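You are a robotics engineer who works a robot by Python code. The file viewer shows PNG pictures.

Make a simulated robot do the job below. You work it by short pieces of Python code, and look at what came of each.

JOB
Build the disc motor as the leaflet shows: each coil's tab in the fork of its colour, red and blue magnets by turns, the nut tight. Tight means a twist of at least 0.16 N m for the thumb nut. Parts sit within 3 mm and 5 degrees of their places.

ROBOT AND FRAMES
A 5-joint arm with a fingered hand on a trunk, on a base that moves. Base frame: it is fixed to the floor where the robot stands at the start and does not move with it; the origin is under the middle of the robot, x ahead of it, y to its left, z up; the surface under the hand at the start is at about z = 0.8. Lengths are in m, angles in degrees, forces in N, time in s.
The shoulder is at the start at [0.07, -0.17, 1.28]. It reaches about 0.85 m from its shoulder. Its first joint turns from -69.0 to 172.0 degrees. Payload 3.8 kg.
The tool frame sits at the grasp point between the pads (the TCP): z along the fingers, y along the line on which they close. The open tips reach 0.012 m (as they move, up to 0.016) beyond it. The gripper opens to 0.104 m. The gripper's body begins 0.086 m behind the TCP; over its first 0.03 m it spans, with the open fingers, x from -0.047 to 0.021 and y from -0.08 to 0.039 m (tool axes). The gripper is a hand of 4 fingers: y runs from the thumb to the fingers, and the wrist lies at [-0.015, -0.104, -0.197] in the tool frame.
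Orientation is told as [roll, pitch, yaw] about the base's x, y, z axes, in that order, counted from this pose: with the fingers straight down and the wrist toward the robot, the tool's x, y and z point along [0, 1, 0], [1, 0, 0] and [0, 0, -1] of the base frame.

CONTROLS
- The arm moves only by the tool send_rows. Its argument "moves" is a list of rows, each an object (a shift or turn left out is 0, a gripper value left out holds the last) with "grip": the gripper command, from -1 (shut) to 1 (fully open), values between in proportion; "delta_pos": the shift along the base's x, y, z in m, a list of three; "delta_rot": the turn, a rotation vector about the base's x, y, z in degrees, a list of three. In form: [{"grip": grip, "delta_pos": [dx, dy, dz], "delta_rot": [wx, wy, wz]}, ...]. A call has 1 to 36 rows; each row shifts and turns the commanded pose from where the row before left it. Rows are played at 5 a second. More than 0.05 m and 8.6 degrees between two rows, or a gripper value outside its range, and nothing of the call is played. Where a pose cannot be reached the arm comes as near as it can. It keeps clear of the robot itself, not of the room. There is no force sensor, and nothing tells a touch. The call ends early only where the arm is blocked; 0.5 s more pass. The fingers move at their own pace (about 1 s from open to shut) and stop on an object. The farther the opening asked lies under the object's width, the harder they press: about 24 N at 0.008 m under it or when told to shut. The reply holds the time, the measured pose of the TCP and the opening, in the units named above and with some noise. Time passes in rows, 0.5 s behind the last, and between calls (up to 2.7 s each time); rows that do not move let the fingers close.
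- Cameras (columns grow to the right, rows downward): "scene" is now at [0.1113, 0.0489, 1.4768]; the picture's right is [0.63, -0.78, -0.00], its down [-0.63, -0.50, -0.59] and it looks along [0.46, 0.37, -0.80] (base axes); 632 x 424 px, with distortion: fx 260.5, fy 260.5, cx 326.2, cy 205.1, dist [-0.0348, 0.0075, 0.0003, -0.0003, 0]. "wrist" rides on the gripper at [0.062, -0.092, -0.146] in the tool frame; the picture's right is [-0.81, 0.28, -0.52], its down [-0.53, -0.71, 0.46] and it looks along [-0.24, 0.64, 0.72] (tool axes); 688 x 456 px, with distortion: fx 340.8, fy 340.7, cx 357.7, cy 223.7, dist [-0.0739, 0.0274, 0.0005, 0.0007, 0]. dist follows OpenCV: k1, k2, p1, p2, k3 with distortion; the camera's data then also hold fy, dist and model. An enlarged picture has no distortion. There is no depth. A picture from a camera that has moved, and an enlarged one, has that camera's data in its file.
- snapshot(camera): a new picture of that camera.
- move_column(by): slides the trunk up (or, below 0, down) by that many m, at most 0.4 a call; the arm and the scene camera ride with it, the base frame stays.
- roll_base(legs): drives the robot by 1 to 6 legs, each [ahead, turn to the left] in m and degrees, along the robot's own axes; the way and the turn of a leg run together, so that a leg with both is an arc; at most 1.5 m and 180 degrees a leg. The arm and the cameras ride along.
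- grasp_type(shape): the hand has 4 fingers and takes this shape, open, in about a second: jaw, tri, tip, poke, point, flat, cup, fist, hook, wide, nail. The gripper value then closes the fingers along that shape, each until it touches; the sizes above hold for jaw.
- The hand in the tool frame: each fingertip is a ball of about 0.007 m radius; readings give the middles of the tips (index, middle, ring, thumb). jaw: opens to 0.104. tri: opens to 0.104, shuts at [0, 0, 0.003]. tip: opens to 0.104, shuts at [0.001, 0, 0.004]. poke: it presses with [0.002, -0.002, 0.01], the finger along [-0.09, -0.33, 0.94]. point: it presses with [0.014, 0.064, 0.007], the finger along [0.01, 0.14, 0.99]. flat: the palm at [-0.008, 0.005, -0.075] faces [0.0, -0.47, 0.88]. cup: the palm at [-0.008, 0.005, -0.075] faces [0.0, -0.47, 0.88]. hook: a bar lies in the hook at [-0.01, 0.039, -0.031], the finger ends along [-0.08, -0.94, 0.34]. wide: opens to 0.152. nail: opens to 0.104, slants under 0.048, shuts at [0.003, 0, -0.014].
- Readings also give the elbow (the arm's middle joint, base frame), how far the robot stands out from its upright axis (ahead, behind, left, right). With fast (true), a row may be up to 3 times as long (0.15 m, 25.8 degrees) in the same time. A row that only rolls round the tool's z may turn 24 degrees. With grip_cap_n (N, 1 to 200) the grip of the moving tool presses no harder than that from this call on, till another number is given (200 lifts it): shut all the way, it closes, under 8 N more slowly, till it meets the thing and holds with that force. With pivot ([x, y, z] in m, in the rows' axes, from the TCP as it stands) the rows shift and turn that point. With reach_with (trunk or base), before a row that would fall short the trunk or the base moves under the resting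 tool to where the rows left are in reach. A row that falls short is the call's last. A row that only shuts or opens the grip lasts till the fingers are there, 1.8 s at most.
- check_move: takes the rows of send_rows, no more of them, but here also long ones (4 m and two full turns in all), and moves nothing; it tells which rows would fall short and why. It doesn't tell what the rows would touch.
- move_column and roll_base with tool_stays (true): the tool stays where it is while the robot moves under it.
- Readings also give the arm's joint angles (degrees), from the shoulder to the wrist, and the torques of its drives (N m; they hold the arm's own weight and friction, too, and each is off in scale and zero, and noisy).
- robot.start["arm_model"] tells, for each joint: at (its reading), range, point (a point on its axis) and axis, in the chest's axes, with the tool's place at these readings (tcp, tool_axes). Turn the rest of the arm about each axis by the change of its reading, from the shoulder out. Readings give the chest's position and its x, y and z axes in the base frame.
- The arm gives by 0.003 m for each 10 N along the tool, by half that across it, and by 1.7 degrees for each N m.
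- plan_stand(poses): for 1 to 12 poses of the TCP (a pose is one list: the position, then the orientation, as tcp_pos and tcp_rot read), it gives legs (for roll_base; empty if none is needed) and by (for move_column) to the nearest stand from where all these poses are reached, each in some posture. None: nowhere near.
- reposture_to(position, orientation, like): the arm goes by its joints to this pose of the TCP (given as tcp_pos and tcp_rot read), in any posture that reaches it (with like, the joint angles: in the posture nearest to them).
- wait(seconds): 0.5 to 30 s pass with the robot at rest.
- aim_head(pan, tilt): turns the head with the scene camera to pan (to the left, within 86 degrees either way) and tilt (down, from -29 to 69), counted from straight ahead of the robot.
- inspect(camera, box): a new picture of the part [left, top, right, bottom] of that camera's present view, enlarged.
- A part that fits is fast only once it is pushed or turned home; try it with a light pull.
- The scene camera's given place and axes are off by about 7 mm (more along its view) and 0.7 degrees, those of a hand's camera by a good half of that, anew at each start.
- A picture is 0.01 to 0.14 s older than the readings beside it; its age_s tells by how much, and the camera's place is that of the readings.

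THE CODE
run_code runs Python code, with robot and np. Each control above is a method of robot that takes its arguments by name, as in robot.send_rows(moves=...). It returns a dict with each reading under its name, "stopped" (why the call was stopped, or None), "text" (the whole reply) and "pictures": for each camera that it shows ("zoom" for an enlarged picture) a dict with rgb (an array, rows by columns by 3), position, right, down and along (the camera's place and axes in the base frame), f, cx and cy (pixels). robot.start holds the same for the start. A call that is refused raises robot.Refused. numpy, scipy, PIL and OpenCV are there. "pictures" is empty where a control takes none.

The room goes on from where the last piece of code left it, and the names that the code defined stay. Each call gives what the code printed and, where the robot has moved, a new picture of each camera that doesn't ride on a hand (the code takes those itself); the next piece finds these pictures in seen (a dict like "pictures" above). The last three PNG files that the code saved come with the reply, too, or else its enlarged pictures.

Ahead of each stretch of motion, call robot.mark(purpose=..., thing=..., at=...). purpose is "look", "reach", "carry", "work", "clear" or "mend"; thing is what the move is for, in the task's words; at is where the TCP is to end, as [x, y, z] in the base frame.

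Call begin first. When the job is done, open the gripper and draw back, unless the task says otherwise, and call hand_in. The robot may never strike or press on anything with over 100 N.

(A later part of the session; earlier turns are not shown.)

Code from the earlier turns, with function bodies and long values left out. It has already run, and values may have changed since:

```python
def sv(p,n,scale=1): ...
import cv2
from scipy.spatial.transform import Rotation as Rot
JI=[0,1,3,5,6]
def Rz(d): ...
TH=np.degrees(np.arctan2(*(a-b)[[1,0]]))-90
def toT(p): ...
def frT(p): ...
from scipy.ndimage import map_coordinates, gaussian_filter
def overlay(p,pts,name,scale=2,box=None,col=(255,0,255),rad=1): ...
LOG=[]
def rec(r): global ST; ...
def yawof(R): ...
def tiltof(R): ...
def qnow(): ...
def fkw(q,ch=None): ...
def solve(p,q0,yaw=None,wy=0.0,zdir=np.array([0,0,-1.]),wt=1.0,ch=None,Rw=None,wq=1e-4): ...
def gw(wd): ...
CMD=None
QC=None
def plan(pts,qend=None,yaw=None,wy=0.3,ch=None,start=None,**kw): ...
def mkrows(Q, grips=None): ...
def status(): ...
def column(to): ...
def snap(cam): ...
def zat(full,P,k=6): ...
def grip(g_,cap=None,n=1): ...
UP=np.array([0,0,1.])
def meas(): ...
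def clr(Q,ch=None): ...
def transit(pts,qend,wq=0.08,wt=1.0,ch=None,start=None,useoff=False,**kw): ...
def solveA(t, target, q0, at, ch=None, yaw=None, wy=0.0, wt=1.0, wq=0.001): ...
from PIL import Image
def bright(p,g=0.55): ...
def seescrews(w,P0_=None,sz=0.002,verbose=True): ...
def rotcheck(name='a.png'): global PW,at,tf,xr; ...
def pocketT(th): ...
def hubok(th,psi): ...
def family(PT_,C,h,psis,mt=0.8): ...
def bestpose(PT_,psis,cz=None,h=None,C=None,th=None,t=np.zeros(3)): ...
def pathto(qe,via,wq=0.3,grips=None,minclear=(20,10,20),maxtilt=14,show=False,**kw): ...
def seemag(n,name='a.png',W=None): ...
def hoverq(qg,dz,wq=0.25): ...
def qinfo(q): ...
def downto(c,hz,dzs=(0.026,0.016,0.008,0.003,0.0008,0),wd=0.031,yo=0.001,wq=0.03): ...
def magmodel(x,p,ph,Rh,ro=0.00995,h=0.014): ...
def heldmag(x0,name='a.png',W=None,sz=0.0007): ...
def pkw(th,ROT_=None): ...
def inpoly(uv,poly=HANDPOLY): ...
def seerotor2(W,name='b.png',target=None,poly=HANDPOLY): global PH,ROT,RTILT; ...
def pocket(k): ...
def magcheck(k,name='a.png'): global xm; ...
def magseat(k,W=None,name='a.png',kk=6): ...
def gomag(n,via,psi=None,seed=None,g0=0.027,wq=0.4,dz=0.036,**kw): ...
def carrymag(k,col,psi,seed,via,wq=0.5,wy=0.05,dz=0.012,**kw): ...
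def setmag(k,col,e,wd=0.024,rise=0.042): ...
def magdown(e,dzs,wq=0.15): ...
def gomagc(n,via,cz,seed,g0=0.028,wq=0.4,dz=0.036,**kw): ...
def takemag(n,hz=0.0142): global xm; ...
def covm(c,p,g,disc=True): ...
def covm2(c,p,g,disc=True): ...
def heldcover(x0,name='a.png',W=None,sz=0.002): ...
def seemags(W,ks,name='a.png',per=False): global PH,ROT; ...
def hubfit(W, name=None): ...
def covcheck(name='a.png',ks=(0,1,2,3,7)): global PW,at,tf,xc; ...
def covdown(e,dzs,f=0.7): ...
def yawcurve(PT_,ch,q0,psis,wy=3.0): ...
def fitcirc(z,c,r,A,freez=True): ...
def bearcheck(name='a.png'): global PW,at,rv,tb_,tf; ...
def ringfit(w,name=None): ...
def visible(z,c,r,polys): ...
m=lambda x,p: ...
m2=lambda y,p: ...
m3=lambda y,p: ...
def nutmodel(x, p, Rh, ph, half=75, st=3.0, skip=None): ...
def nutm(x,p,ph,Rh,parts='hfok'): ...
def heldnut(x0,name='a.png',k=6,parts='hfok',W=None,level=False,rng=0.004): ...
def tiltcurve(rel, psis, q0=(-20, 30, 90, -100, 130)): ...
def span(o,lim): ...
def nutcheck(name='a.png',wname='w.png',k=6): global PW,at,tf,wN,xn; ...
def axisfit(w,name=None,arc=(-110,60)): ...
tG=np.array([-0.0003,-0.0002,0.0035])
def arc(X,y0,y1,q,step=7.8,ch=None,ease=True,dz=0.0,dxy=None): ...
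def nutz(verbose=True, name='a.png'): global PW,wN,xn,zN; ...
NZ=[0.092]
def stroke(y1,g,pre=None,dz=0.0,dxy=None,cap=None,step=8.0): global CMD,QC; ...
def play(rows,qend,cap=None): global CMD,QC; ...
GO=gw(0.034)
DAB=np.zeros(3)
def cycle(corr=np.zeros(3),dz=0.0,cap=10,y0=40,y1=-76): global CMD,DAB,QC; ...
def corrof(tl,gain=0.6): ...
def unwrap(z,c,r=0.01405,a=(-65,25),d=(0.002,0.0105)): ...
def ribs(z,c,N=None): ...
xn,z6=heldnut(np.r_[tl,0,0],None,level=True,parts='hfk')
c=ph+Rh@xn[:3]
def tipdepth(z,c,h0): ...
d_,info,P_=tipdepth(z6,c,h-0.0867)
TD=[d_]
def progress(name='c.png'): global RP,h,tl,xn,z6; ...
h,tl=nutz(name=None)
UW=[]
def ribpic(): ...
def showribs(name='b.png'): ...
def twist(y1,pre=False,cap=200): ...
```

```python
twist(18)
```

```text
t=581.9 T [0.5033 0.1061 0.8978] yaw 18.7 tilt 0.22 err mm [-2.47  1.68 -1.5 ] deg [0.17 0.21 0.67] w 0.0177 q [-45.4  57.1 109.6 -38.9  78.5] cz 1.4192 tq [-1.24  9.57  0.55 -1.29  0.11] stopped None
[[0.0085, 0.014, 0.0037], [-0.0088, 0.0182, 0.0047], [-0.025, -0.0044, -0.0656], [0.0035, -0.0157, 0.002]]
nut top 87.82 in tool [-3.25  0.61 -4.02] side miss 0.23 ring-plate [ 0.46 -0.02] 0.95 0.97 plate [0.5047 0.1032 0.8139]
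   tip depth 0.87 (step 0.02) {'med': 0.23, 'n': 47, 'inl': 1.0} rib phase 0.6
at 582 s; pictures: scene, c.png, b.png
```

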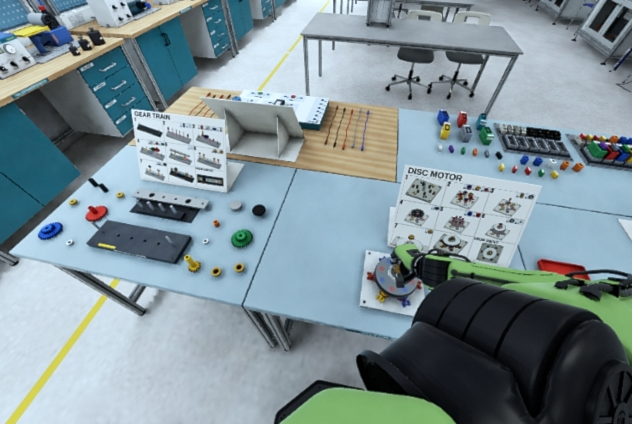

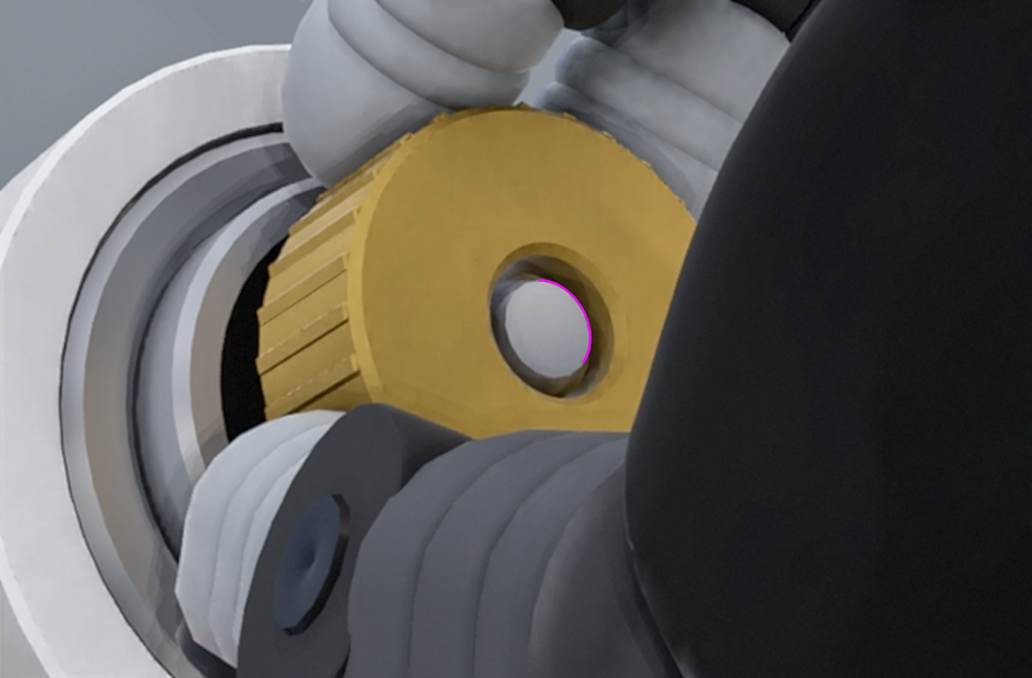

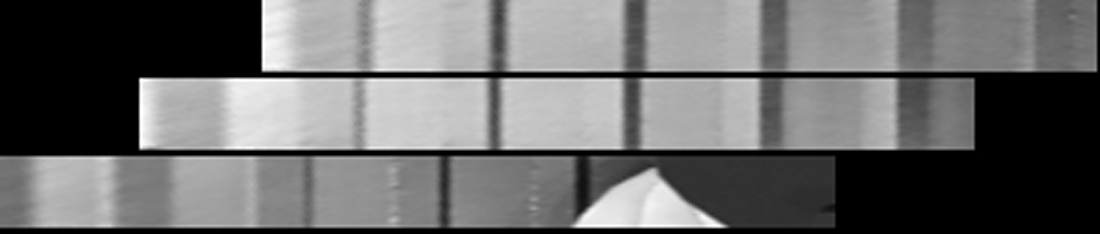

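```python
def Jw(q):
    p0,R0_=fkw(q); J=[]
    for j in range(5):
        d=np.zeros(5); d[j]=1e-3; p1,R1=fkw(q+d); J.append(np.r_[toT((p1+R1@tG)-(p0+R0_@tG)),toT(Rot.from_matrix(R1@R0_.T).as_rotvec())]/np.radians(1e-3))
    return np.array(J)
print(Jw(qnow()).round(3))
for l in LOG[-24:]: print(l['clock'],np.array(l['joint angles'])[JI],l['joint torques'],l['gripper_width'])
print(ST['text'])
```

```text
[[ 0.36   0.379  0.209  0.725 -0.688  0.001]
 [ 0.287 -0.014  0.185 -0.483 -0.509  0.713]
 [-0.168  0.421  0.186  0.806  0.06   0.589]
 [-0.04   0.217  0.033  0.806  0.06   0.589]
 [-0.001  0.039  0.009  0.569  0.196 -0.798]]
465.6 [ -4.5  30.7  65.8 -38.7  57.4] [4.91, 9.79, 0.21, 4.18, -0.02, 0.51, 0.08] 0.0194
468.8 [-50.3  65.2 105.7 -21.4  71.8] [-0.13, 9.53, 0.06, 2.46, -0.06, 0.36, 0.09] 0.0183
470.3 [-50.3  65.2 105.6 -21.5  71.8] [0.86, 8.88, 0.02, 2.63, -0.01, 0.4, 0.0] 0.0196
471.2 [-50.2  65.1 105.5 -21.3  71.7] [0.14, 8.73, 0.16, 2.56, -0.06, 0.38, 0.08] 0.0201
472.9 [-49.8  63.6 104.8 -20.7  70.9] [-0.75, 8.36, 0.03, 2.44, -0.04, 0.43, 0.03] 0.0203
473.4 [-49.7  63.4 104.9 -20.9  70.8] [-0.73, 8.85, -0.03, 3.32, -0.05, 0.48, 0.15] 0.0203
474.3 [-47.9  60.3 105.7 -26.   71.6] [-1.06, 8.0, 0.06, 3.46, -0.07, 0.38, 0.13] 0.0201
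475.1 [-47.8  60.5 105.8 -26.1  71.7] [-2.43, 7.28, 0.43, 2.52, -0.03, 0.46, 0.07] 0.0206
478.4 [ -11.9   32.1  101.1 -109.2  121.5] [2.52, 7.12, 0.12, 3.67, -0.03, -0.79, 0.01] 0.0197
483.1 [-49.3  62.4 104.1 -19.3  67.3] [-0.26, 9.16, 0.03, 2.28, -0.04, 0.45, 0.03] 0.0334
491.8 [-49.1  62.5 103.8 -19.1  67.3] [-0.07, 9.24, -0.05, 2.01, -0.06, 0.4, 0.03] 0.0347
500.5 [-49.1  62.3 103.9 -19.2  67.1] [0.43, 9.19, 0.16, 2.44, -0.07, 0.42, 0.01] 0.0339
509.2 [-49.   62.1 103.6 -18.7  66.9] [-0.34, 9.4, 0.09, 2.51, -0.06, 0.43, 0.08] 0.0339
517.8 [-48.9  62.2 103.6 -18.7  67.1] [-0.32, 9.36, 0.13, 2.43, -0.04, 0.39, 0.02] 0.0346
526.2 [-49.   62.2 103.6 -18.6  66.9] [-0.18, 9.37, 0.09, 2.44, -0.01, 0.45, 0.1] 0.0339
534.7 [-49.   62.2 103.6 -18.7  67. ] [0.6, 8.71, -0.03, 2.26, -0.03, 0.25, 0.09] 0.0344
543.0 [-49.   62.1 103.8 -18.8  66.9] [0.55, 8.97, 0.2, 2.96, -0.05, 0.25, 0.13] 0.036
551.3 [-49.2  62.5 103.9 -18.9  67.3] [-0.45, 9.17, 0.2, 2.76, -0.06, 0.33, 0.12] 0.0349
552.1 [-49.3  62.8 104.1 -19.2  67.6] [-0.59, 9.33, 0.1, 2.73, -0.01, 0.4, 0.09] 0.0349
561.0 [-49.4  62.9 103.7 -18.3  67.5] [0.83, 8.72, 0.02, 2.48, -0.06, 0.41, 0.01] 0.0334
569.6 [-49.5  63.1 103.8 -18.3  68. ] [-0.07, 9.68, 0.25, 2.33, -0.05, 0.44, 0.09] 0.0332
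578.6 [-49.6  63.1 103.9 -18.4  68. ] [0.22, 8.54, -0.01, 2.53, -0.04, 0.26, 0.11] 0.0336
580.6 [-47.9  60.5 106.6 -27.8  72.9] [-0.24, 9.33, 0.09, 1.96, -0.07, -0.27, 0.1] 0.0184
581.9 [-45.4  57.1 109.6 -38.9  78.5] [-1.24, 9.57, 0.2, 0.55, -0.05, -1.29, 0.11] 0.0177
clock: 581.9
tcp_pos: [0.4137, 0.3054, 0.8972]
tcp_rot: [0.2, 0.0, 43.2]
gripper_width: 0.0177
shape: tri
fingertips: [[0.0085, 0.014, 0.0037], [-0.0088, 0.0182, 0.0047], [-0.025, -0.0044, -0.0656], [0.0035, -0.0157, 0.002]]
joint angles: [-45.4, 57.1, 0.0, 109.6, 0.0, -38.9, 78.5]
joint torques: [-1.24, 9.57, 0.2, 0.55, -0.05, -1.29, 0.11]
elbow: [0.3301, -0.0064, 1.2667]
joints allow a turn about the tool's z of: [20.0, -10.0]
trunk travel left (down, up): [-0.87, 0.07]
robot x, y, heading: [-0.0838, 0.1791, 71.0]
stands out: [0.331, 0.272, 0.309, 0.529]
chest position: [-0.0862, 0.1823, 1.4192]
chest axes: [[0.3252, 0.9456, -0.001], [-0.9456, 0.3252, -0.0005], [-0.0001, 0.0011, 1.0]]
head pan, tilt: [-35.0, 50.1]
at 582 s; pictures: none, as the robot has not moved
```

```python
dx=-0.0025*(Rz(TH+8)@np.array([0,1.0,0]))
rows,qe=stroke(-2,-1.0,dxy=dx,step=4.0); play(rows,qe,cap=200); print(ST['fingertips']); progress(); ribpic(); showribs(); print(Jw(qnow()).round(3))
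```

```text
t=583.6 T [0.5083 0.1096 0.8999] yaw -1.5 tilt 0.98 err mm [0.31 5.47 2.88] deg [ 1.04 -0.22  0.43] w 0.0142 q [-39.   50.2 112.1 -56.6  86.7] cz 1.4175 tq [-7.45  9.55 -2.33 -4.23 -0.5 ] stopped None
[[0.0084, 0.0091, 0.0023], [-0.0089, 0.0155, 0.0037], [-0.025, -0.0044, -0.0656], [0.0105, -0.0013, -0.0018]]
nut top 85.72 in tool [-7.51 -2.65 -1.23] side miss 1.86 ring-plate [-0.3   0.06] 0.98 0.55 plate [0.5056 0.1021 0.8153]
   tip depth 1.10 (step -0.22) {'med': 0.41, 'n': 25, 'inl': 0.6} rib phase 0.6
[[ 0.359  0.379  0.212  0.726 -0.688  0.001]
 [ 0.311 -0.065  0.205 -0.534 -0.562  0.632]
 [-0.11   0.403  0.207  0.798 -0.088  0.596]
 [ 0.009  0.222  0.021  0.798 -0.088  0.596]
 [ 0.013  0.037  0.009  0.598 -0.003 -0.801]]
at 584 s; pictures: scene, c.png, b.png
```

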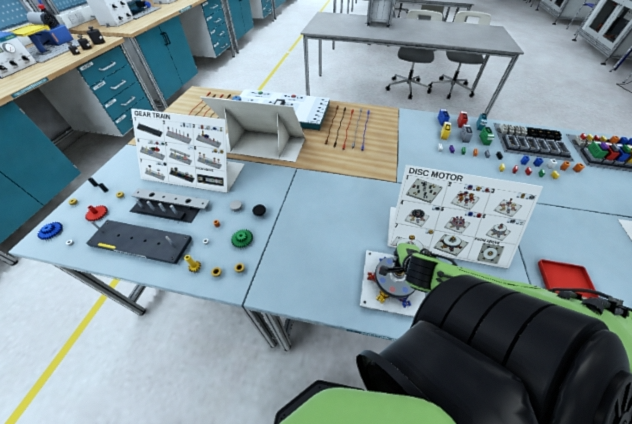

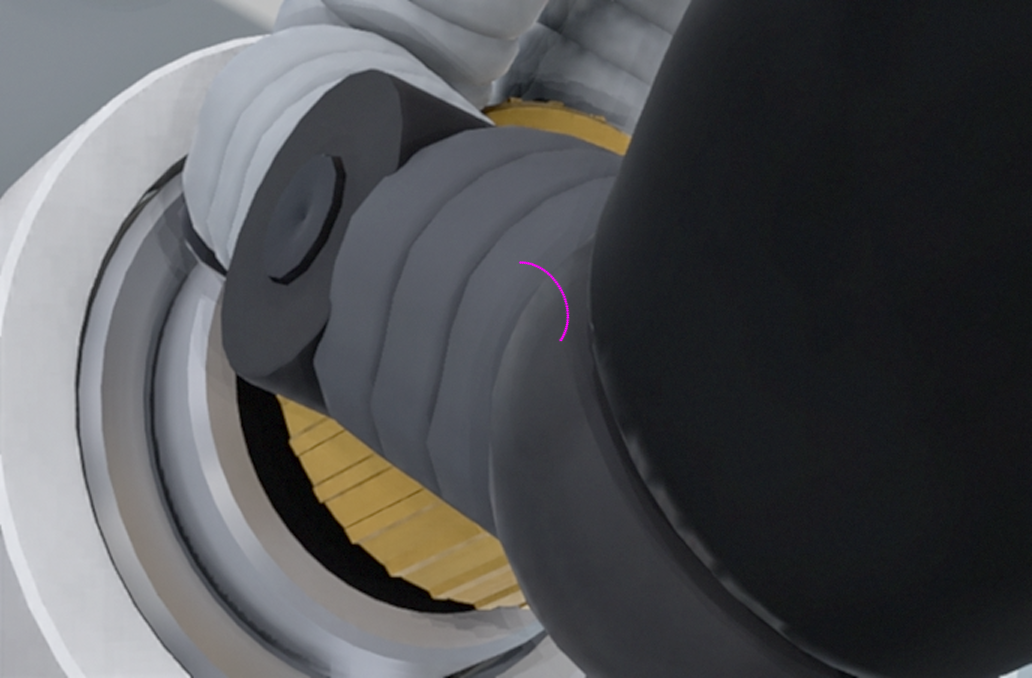

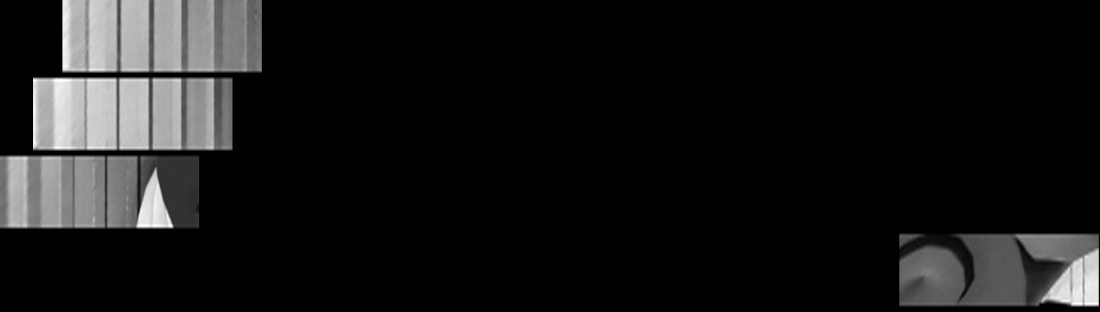

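```python
robot.mark(purpose='mend',thing='thumb nut',at=(CMD[0]-dx).tolist())
X=CMD[0]+CMD[1]@tG; q1=solveA(tG,X-dx,QC,[0,0,1],yaw=yawof(CMD[1]),wy=3.0)
rows,qs=mkrows([q1,q1,q1],[GO]*3); play(rows,q1); print(ST['fingertips'])
NZ.append(0.0875); TD.append(0.00087); UW.pop(); progress(); ribpic(); showribs(); sv(wN,'w.png',1.5)
```

```text
t=585.5 T [0.5065 0.1056 0.8966] yaw -2.1 tilt 0.53 err mm [ 1.42  3.52 -0.61] deg [ 0.03  0.04 -0.08] w 0.0341 q [-38.4  49.4 111.8 -57.7  85.6] cz 1.4172 tq [0.58 9.66 3.56 0.22 0.09] stopped None
[[0.0093, 0.0235, 0.0041], [-0.0085, 0.0243, 0.0037], [-0.0248, -0.0066, -0.0564], [0.0002, -0.0243, 0.0025]]
nut top 87.66 in tool [-1.61 -1.07 -4.7 ] side miss 0.17 ring-plate [0.28 0.06] 0.93 0.96 plate [0.5053 0.104  0.8136]
   tip depth 0.90 (step -0.03) {'med': 0.22, 'n': 47, 'inl': 1.0} rib phase 11.6
at 586 s; pictures: scene, c.png, b.png, w.png
```

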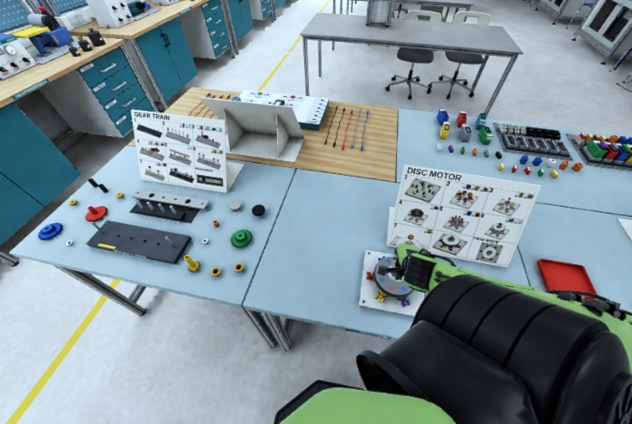

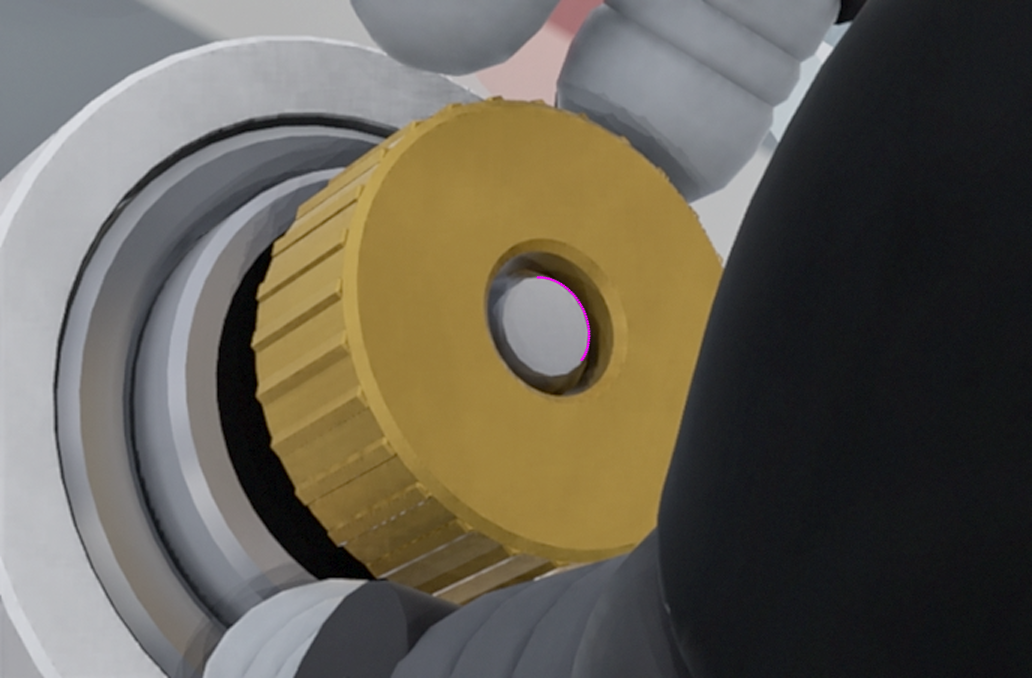

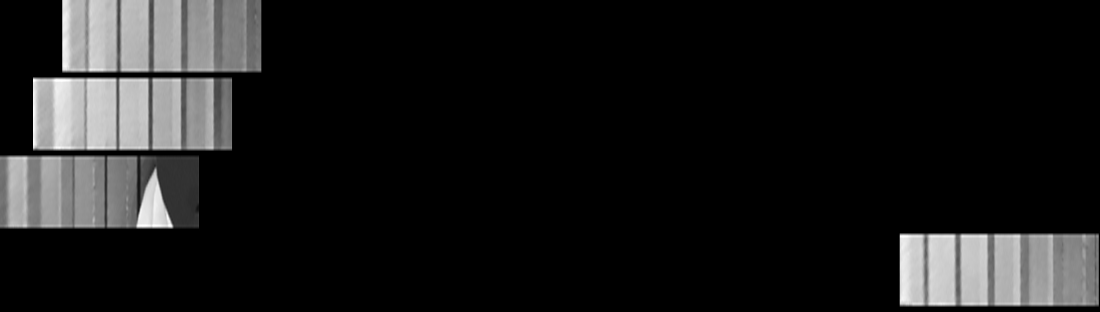

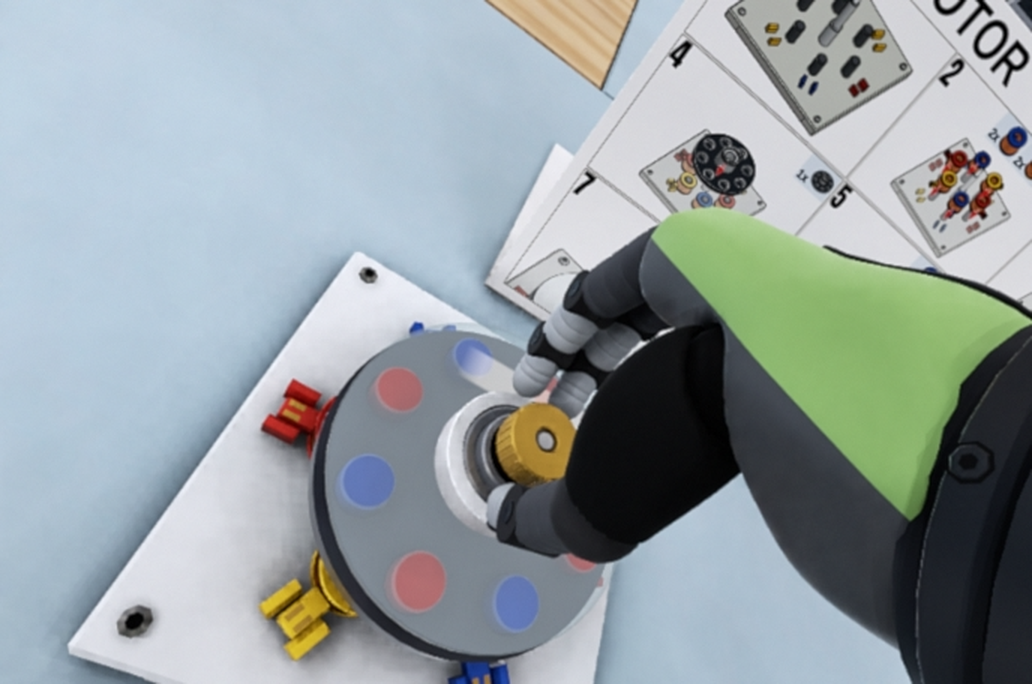

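```python
UW=[((A+270)%360-270 if False else (A-360 if A[0]>0 else A),U_) for A,U_ in UW]; print([(u[0][0].round(1),u[0][-1].round(1)) for u in UW])
ph,Rh=meas(); c=ph+Rh@xn[:3]; A,U_=unwrap(z6,c,a=(-70,65)); A=A-TH; UW[-1]=(A-360 if A[0]>0 else A,U_); showribs()
from scipy.signal import find_peaks
for A,U_ in UW:
    pr=np.log(U_.mean(0)); hp=gaussian_filter(pr,10)-gaussian_filter(pr,1.5); pk,_=find_peaks(hp,height=0.03,distance=30); print(A[pk].round(1))
```

```text
[(np.float64(-238.8), np.float64(-164.1)), (np.float64(-249.6), np.float64(-174.8)), (np.float64(-262.2), np.float64(-187.5)), (np.float64(-283.1), np.float64(-208.3))]
[-229.8 -217.6 -205.3 -193.1 -180.8 -168.6]
[-243.1 -230.1 -217.8 -205.3 -193.1 -180.6]
[-261.  -250.7 -234.7 -222.5 -210.2 -196.7]
[-284.6 -273.3 -261.1 -248.6 -235.8 -224.3 -209.3 -195.8 -185.8 -173.1 -162.6]
at 586 s; pictures: b.png
```

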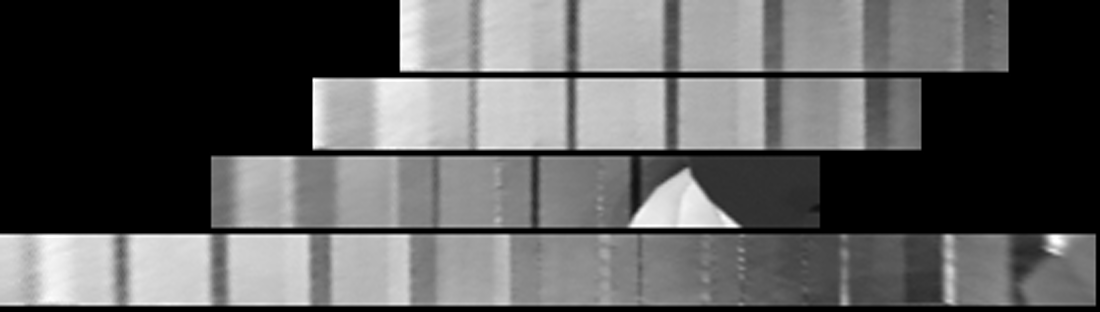

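```python
robot.mark(purpose='work',thing='thumb nut',at=meas()[0].tolist())
TQ=[]
def wrench():
    tq=np.array(ST['joint torques'])[JI]; q=qnow(); TQ.append((ST['clock'],q,tq))
    b4=np.interp(q[4],[57,67,71,86,105,126],[0.5,0.37,0.36,0.16,-0.1,-0.35])-0.05; J=Jw(q); d4=tq[3]-b4; d5=tq[4]-0.08
    u=J[3,:2]/np.linalg.norm(J[3,:2]); A_=np.array([[J[3,:2]@u,J[3,5]],[J[4,:2]@u,J[4,5]]]); F_,T__=np.linalg.solve(A_,[d4,d5]); print('   side force %.1f N, clockwise twist %.2f N m'%(F_,-T__)); return F_,-T__
Rh=meas()[1]; d=Rh@np.r_[tl[:2]-[0.0003,-0.0003],0]; d[2]=0
X=CMD[0]+CMD[1]@tG; q1=solveA(tG,X+d,QC,[0,0,1],yaw=yawof(CMD[1]),wy=3.0); rows,_=mkrows([q1],[GO]); c0,q0=CMD,QC; QC=q1; CMD=fkw(q1)
r2,q2=stroke(yawof(CMD[1])-TH-8,-1.0,pre=True,step=4.0); CMD,QC=c0,q0
play(rows+r2,q2,cap=18); print(ST['fingertips']); wrench(); UW=UW[-1:]
def ribpic():
    ph,Rh=meas(); c=ph+Rh@xn[:3]; A,U_=unwrap(z6,c,a=(-65,10)); A=A-TH; A=A-360 if A[0]>0 else A; UW.append((A,U_))
    pr=np.log(U_.mean(0)); hp=gaussian_filter(pr,10)-gaussian_filter(pr,1.5); pk,_=find_peaks(hp,height=0.03,distance=30); print('   ribs',A[pk].round(1))
progress(); ribpic(); showribs()
```

```text
t=587.4 T [0.506  0.1024 0.8974] yaw -10.1 tilt 0.87 err mm [1.53 2.03 0.4 ] deg [ 0.37 -0.05 -0.09] w 0.0196 q [-36.   47.  112.1 -64.2  89.2] cz 1.4171 tq [ 1.11  9.97  3.97 -0.13  0.06] stopped None
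[[0.0086, 0.015, 0.004], [-0.0086, 0.0155, 0.0041], [-0.0251, -0.0061, -0.0615], [-0.0007, -0.0189, 0.0031]]
   side force -0.8 N, clockwise twist 0.01 N m
nut top 88.06 in tool [-0.38 -0.42 -4.42] side miss 0.65 ring-plate [-0.   -0.51] 0.69 0.92 plate [0.5056 0.1023 0.8138]
   tip depth 0.91 (step -0.01) {'med': 0.22, 'n': 47, 'inl': 1.0} rib phase 11.7
   ribs [-285.2 -273.4 -261.2 -248.7 -235.9 -224.4]
at 587 s; pictures: scene, c.png, b.png
```

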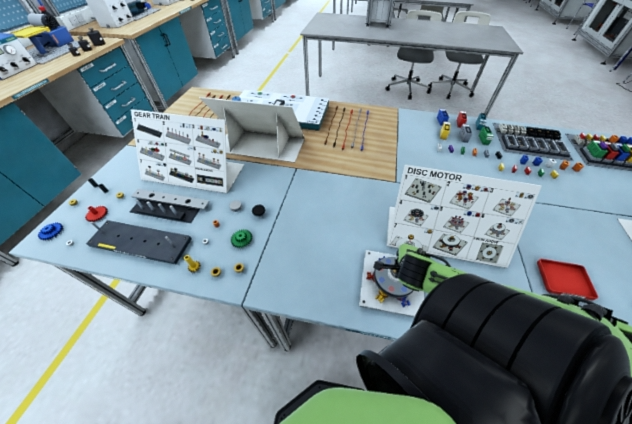

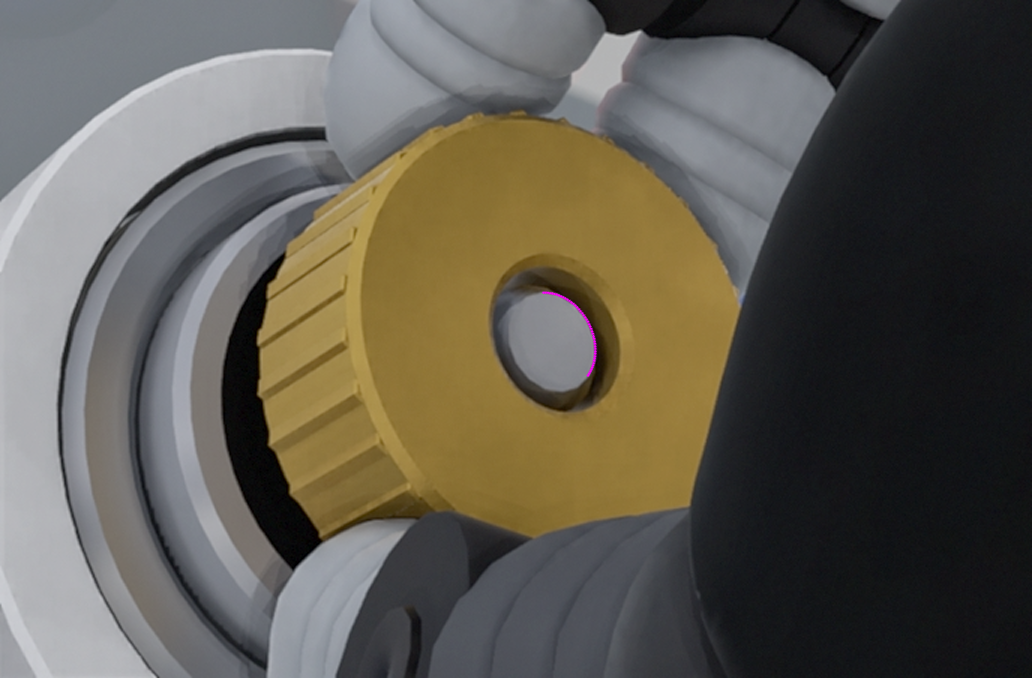

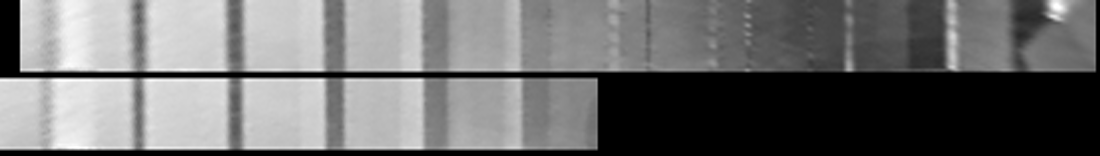

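```python
def tstep(da,dxt=0.0,cap=18):
    y=yawof(CMD[1])-TH; d=dxt*(Rz(TH+y-da/2)@np.array([0,1.0,0]))
    rows,qe=stroke(y-da,-1.0,dxy=d,step=4.0); play(rows,qe,cap=cap); print(ST['fingertips']); wrench(); progress(); ribpic(); showribs()
tstep(8)
```

```text
t=588.5 T [0.5057 0.1026 0.8965] yaw -18.0 tilt 1.20 err mm [ 0.22 -0.04 -0.92] deg [ 0.41 -0.02 -0.01] w 0.0195 q [-33.2  44.6 112.1 -70.8  92.5] cz 1.4175 tq [ 0.34 10.23  3.44 -0.7   0.15] stopped None
[[0.01, 0.0143, 0.003], [-0.0105, 0.0156, 0.0044], [-0.025, -0.0046, -0.0664], [-0.0032, -0.0191, 0.0017]]
   side force -2.7 N, clockwise twist 0.21 N m
nut top 87.70 in tool [-0.56 -0.87 -5.01] side miss 0.34 ring-plate [ 0.14 -0.01] 0.84 0.89 plate [0.5048 0.1023 0.8138]
   tip depth 0.91 (step -0.00) {'med': 0.23, 'n': 47, 'inl': 1.0} rib phase 10.5
   ribs [-286.6 -274.6 -262.6 -249.9 -237.6 -225.4]
at 588 s; pictures: scene, c.png, b.png
```

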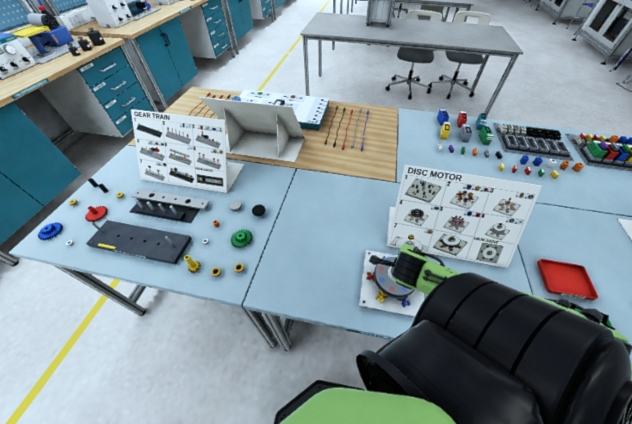

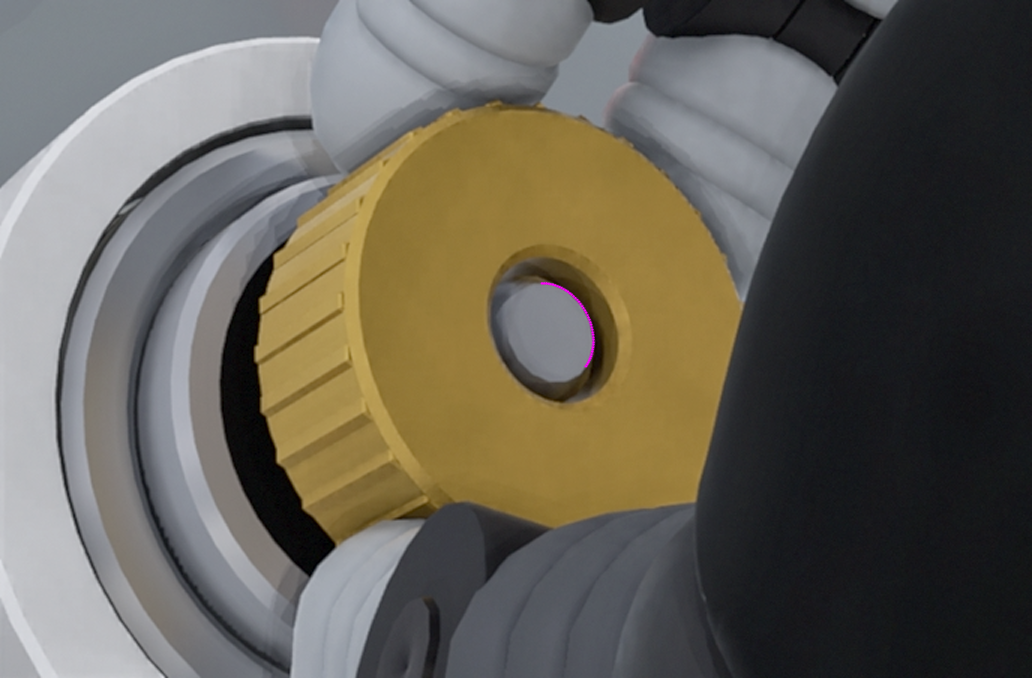

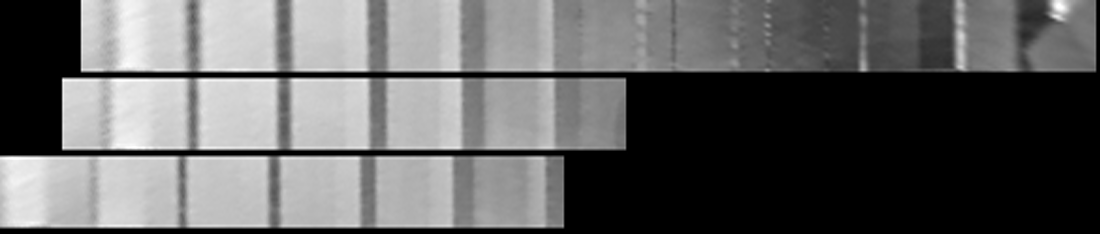

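```python
tstep(7,-0.0007)
```

```text
t=589.4 T [0.5059 0.1017 0.8964] yaw -24.8 tilt 1.50 err mm [ 0.55 -0.11 -0.99] deg [ 0.59 -0.13  0.18] w 0.0192 q [-30.8  42.7 111.8 -76.2  95.7] cz 1.4175 tq [-0.31 11.23  3.31 -1.02  0.17] stopped None
[[0.0086, 0.0138, 0.0034], [-0.0105, 0.0156, 0.0044], [-0.025, -0.0046, -0.0664], [-0.0018, -0.0186, 0.003]]
   side force -3.7 N, clockwise twist 0.28 N m
nut top 87.66 in tool [ 0.09 -0.96 -5.05] side miss 0.60 ring-plate [-0.12 -0.21] 0.77 0.89 plate [0.5052 0.1022 0.8138]
   tip depth 0.90 (step 0.01) {'med': 0.29, 'n': 47, 'inl': 0.91} rib phase 4.8
   ribs [-292.5 -280.5 -268.3 -255.8 -243. ]
at 589 s; pictures: scene, c.png, b.png
```

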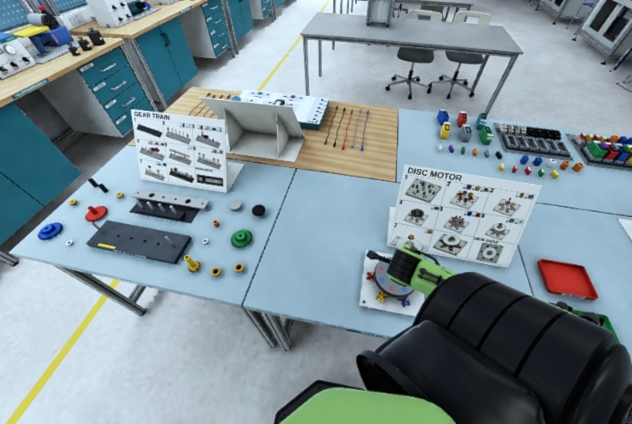

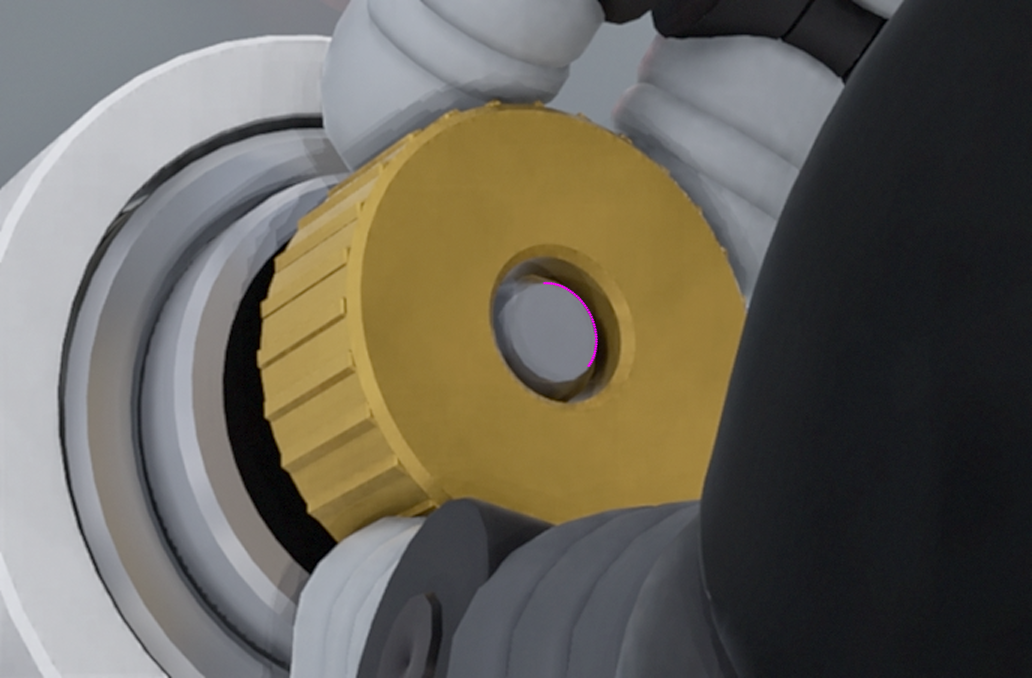

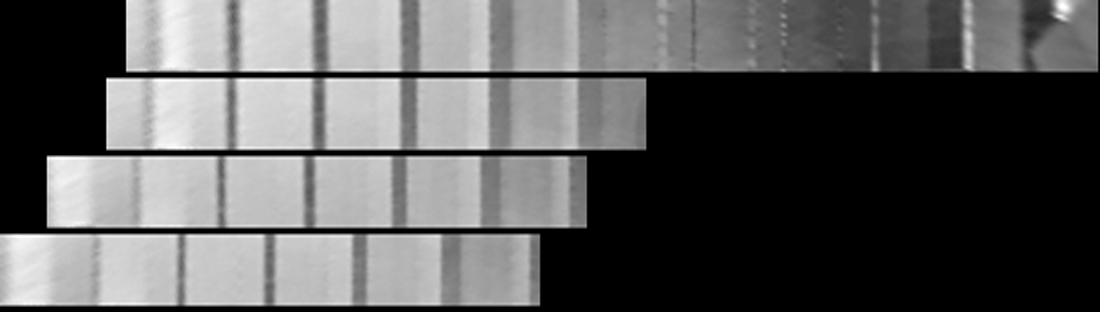

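```python
tstep(7,-0.0003)
```

```text
t=590.0 T [0.505  0.1019 0.8972] yaw -31.4 tilt 1.64 err mm [-0.41  0.23 -0.04] deg [ 0.57 -0.15  0.56] w 0.019 q [-28.7  41.1 111.4 -81.1  98.9] cz 1.4175 tq [ 0.43 10.06  3.39 -1.28  0.18] stopped None
[[0.0101, 0.0156, 0.0026], [-0.01, 0.0159, 0.0029], [-0.025, -0.0046, -0.0664], [-0.0018, -0.0186, 0.003]]
   side force -4.6 N, clockwise twist 0.32 N m
nut top 87.51 in tool [ 0.2  -1.46 -4.99] side miss 0.13 ring-plate [0.49 0.21] 0.8 0.9 plate [0.5037 0.1026 0.8147]
   tip depth 0.88 (step 0.01) {'med': 0.23, 'n': 47, 'inl': 0.98} rib phase 0.6
   ribs [-310.2 -296.7 -284.7 -272.5 -260.  -247.5 -239.7]
at 590 s; pictures: scene, c.png, b.png
```

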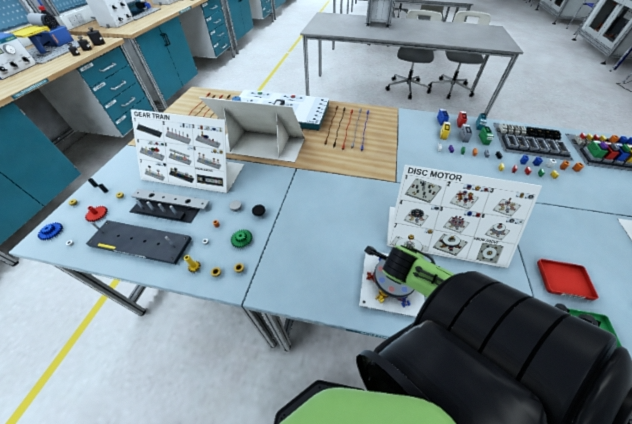

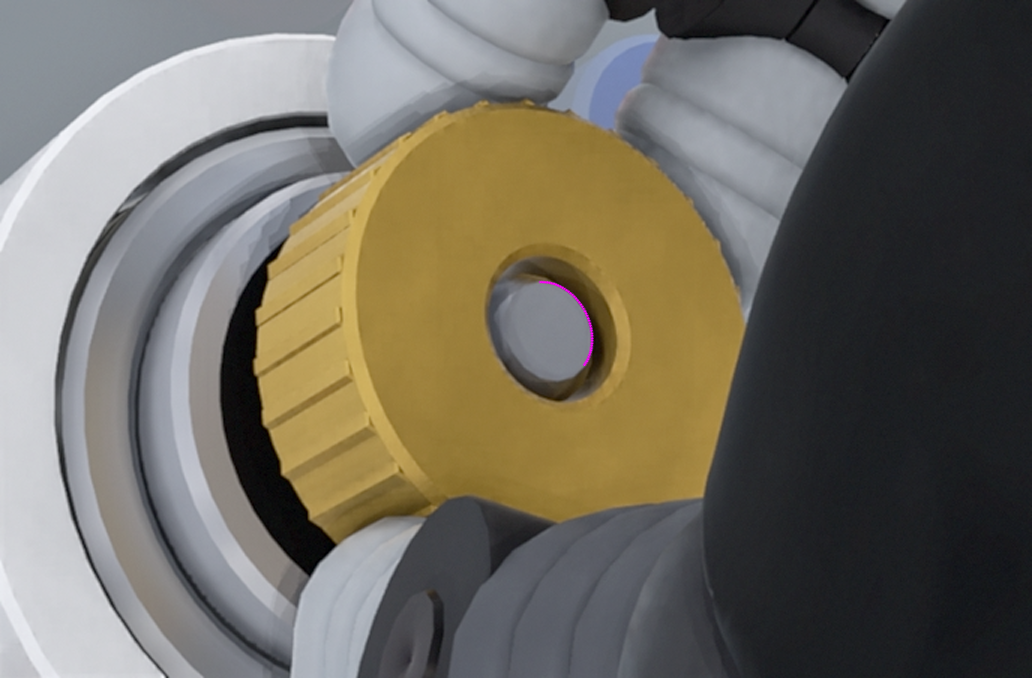

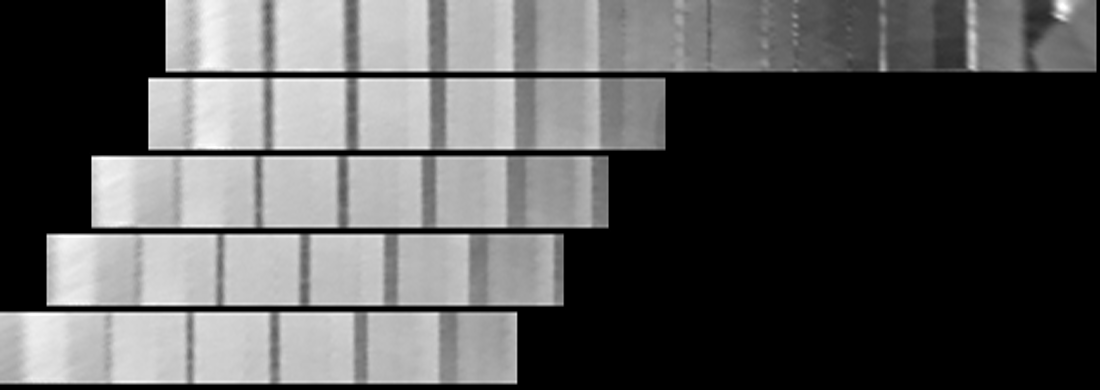

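```python
robot.mark(purpose='clear',thing='thumb nut',at=(meas()[0]+UP*0.055).tolist())
grip(gw(0.045)); progress(None); ribpic(); showribs()
column(ST['chest position'][2]+0.055); status()
w=snap('wrist'); sv(w,'w.png',1.5); PW=seescrews(w); sv(zat(w,PW+UP*0.06,3),'a.png',1.5)
```

```text
t=592.2 T [0.5026 0.0978 0.8982] yaw -31.9 tilt 1.48 err mm [-2.81 -3.81  0.97] deg [ 0.42 -0.23  0.13] w 0.0455 q [-29.3  41.2 111.8 -81.4  99.7] cz 1.4176 tq [0.48 9.76 4.42 0.06 0.11] stopped None
tips [[0.0096, 0.03, 0.0045], [-0.0086, 0.029, 0.0047], [-0.0012, -0.0313, 0.0026]]
nut top 87.46 in tool [ 5.42  0.11 -4.49] side miss 0.29 ring-plate [0.27 0.12] 0.73 0.9 plate [0.5055 0.1022 0.8153]
   tip depth 0.85 (step 0.03) {'med': 0.22, 'n': 47, 'inl': 0.98} rib phase 1.0
   ribs [-296.4 -284.4 -272.1 -259.6 -246.6]
cz [-0.0854, 0.1809, 1.4733] None t 593.3
t=593.3 T [0.5024 0.0979 0.9516] yaw -31.9 tilt 1.51 err mm [-1.77 -1.24 -0.73] deg [-0.02  0.05  0.03] w 0.0455 q [-29.   41.1 111.4 -81.3  99.5] cz 1.4733 tq [ 1.31  8.81  3.98 -0.02  0.04] stopped None
screws [(np.int64(1), np.int64(1)), (np.int64(1), np.int64(-1)), (np.int64(-1), np.int64(-1))] [0.5047 0.1027 0.8133] [-0.26 -0.01  0.49  0.31 -0.13 -0.26]
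at 593 s; pictures: scene, b.png, w.png, a.png
```

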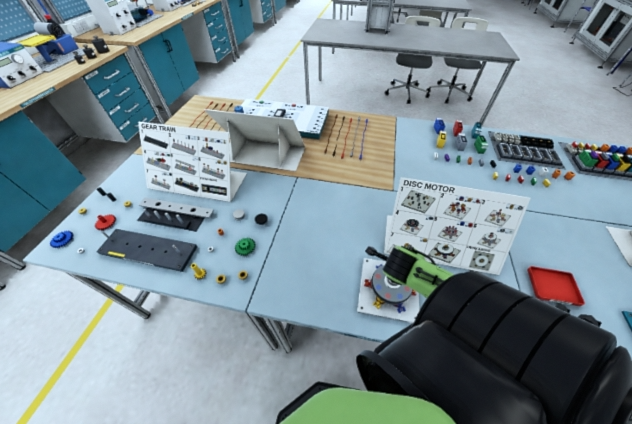

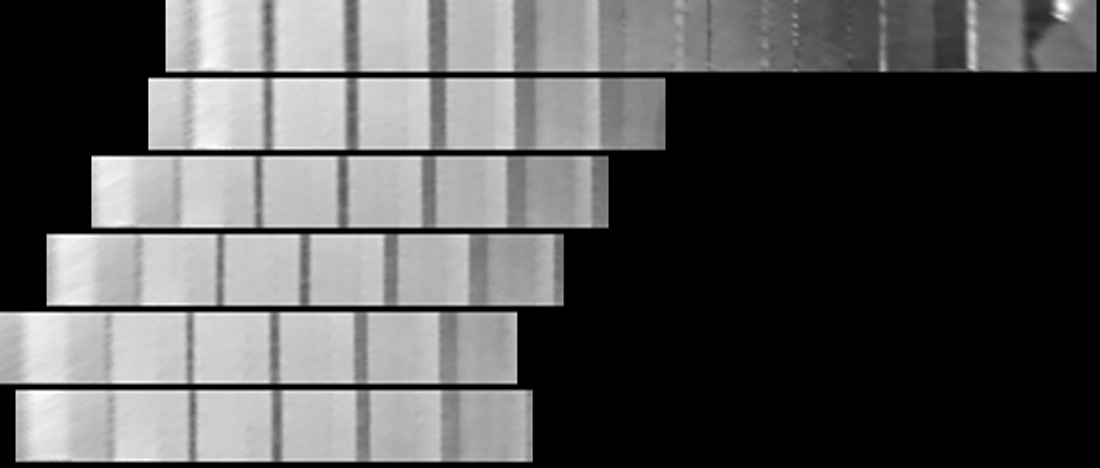

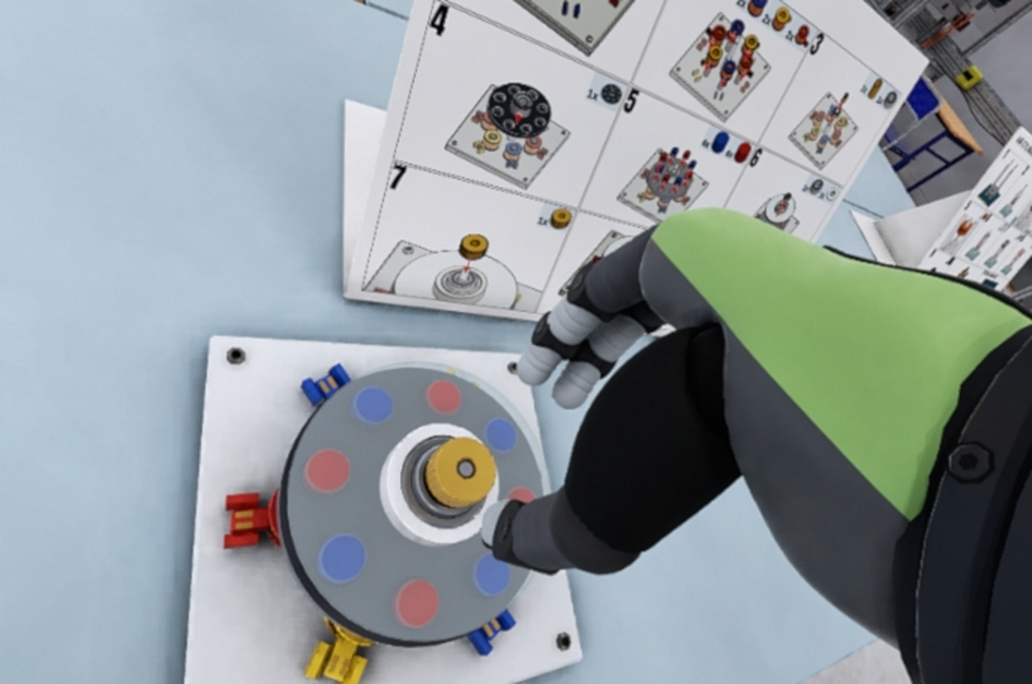

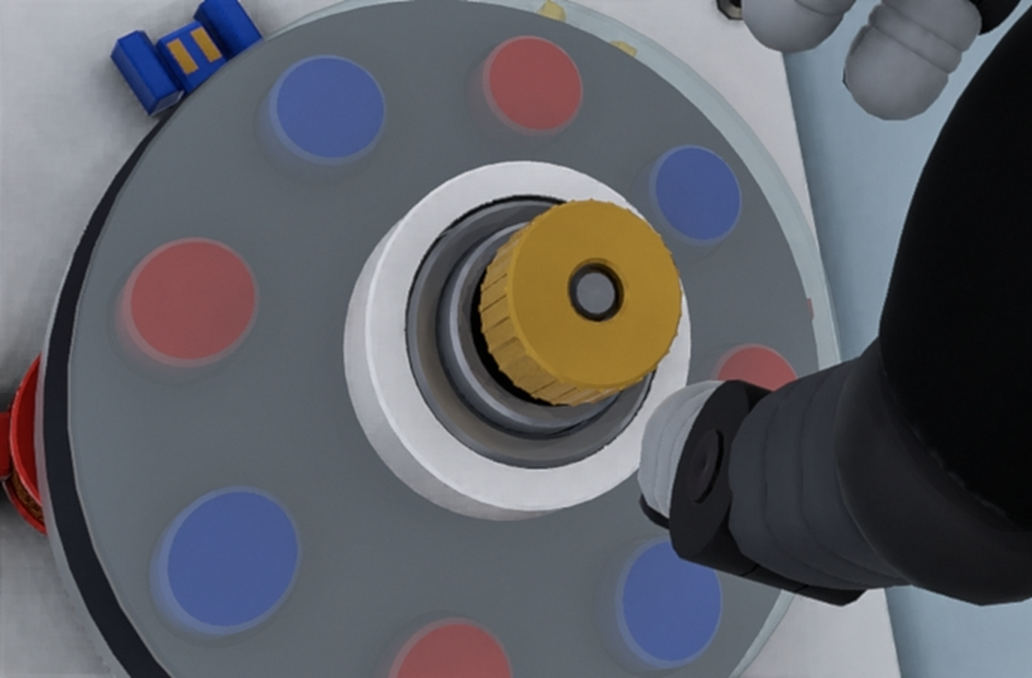

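```python
for tgt in ([0.42,-0.03,1.01],[0.44,-0.06,1.0],[0.40,-0.08,1.0]):
    Q=plan([frT(np.array([0.49,0.08,0.985])),frT(np.array(tgt))],step=0.035)
    qe=solve(frT(np.array(tgt)),QC,wq=0.4); Q=transit([frT(np.array([0.495,0.085,0.985]))],qe,wq=0.4)
    print(tgt,qinfo(qe),clr(Q),np.abs(np.diff(np.vstack([QC,Q]),axis=0)).max().round(1),max(tiltof(fkw(q)[1]) for q in Q).round(1),robot.check_move(moves=mkrows(Q)[0])['text'][:60])
```

```text
[0.42, -0.03, 1.01] [-53.7  54.9 126.7 -99.4 127.6] [ 0.42 -0.03  1.01] yaw -45 tilt 13.2 [158.  49. 174.] 9.2 13.2 every row is in reach
fingertips at the last pose, as now be
[0.44, -0.06, 1.0] [-54.6  56.9 120.6 -95.6 129.7] [ 0.44 -0.06  1.  ] yaw -46 tilt 16.0 [158.  49. 174.] 10.7 16.0 every row is in reach
fingertips at the last pose, as now be
[0.4, -0.08, 1.0] [-60.2  55.9 123.2 -96.7 134.6] [ 0.4  -0.08  1.  ] yaw -49 tilt 16.3 [158.  49. 174.] 11.6 16.3 every row is in reach
fingertips at the last pose, as now be
at 593 s; pictures: scene
```

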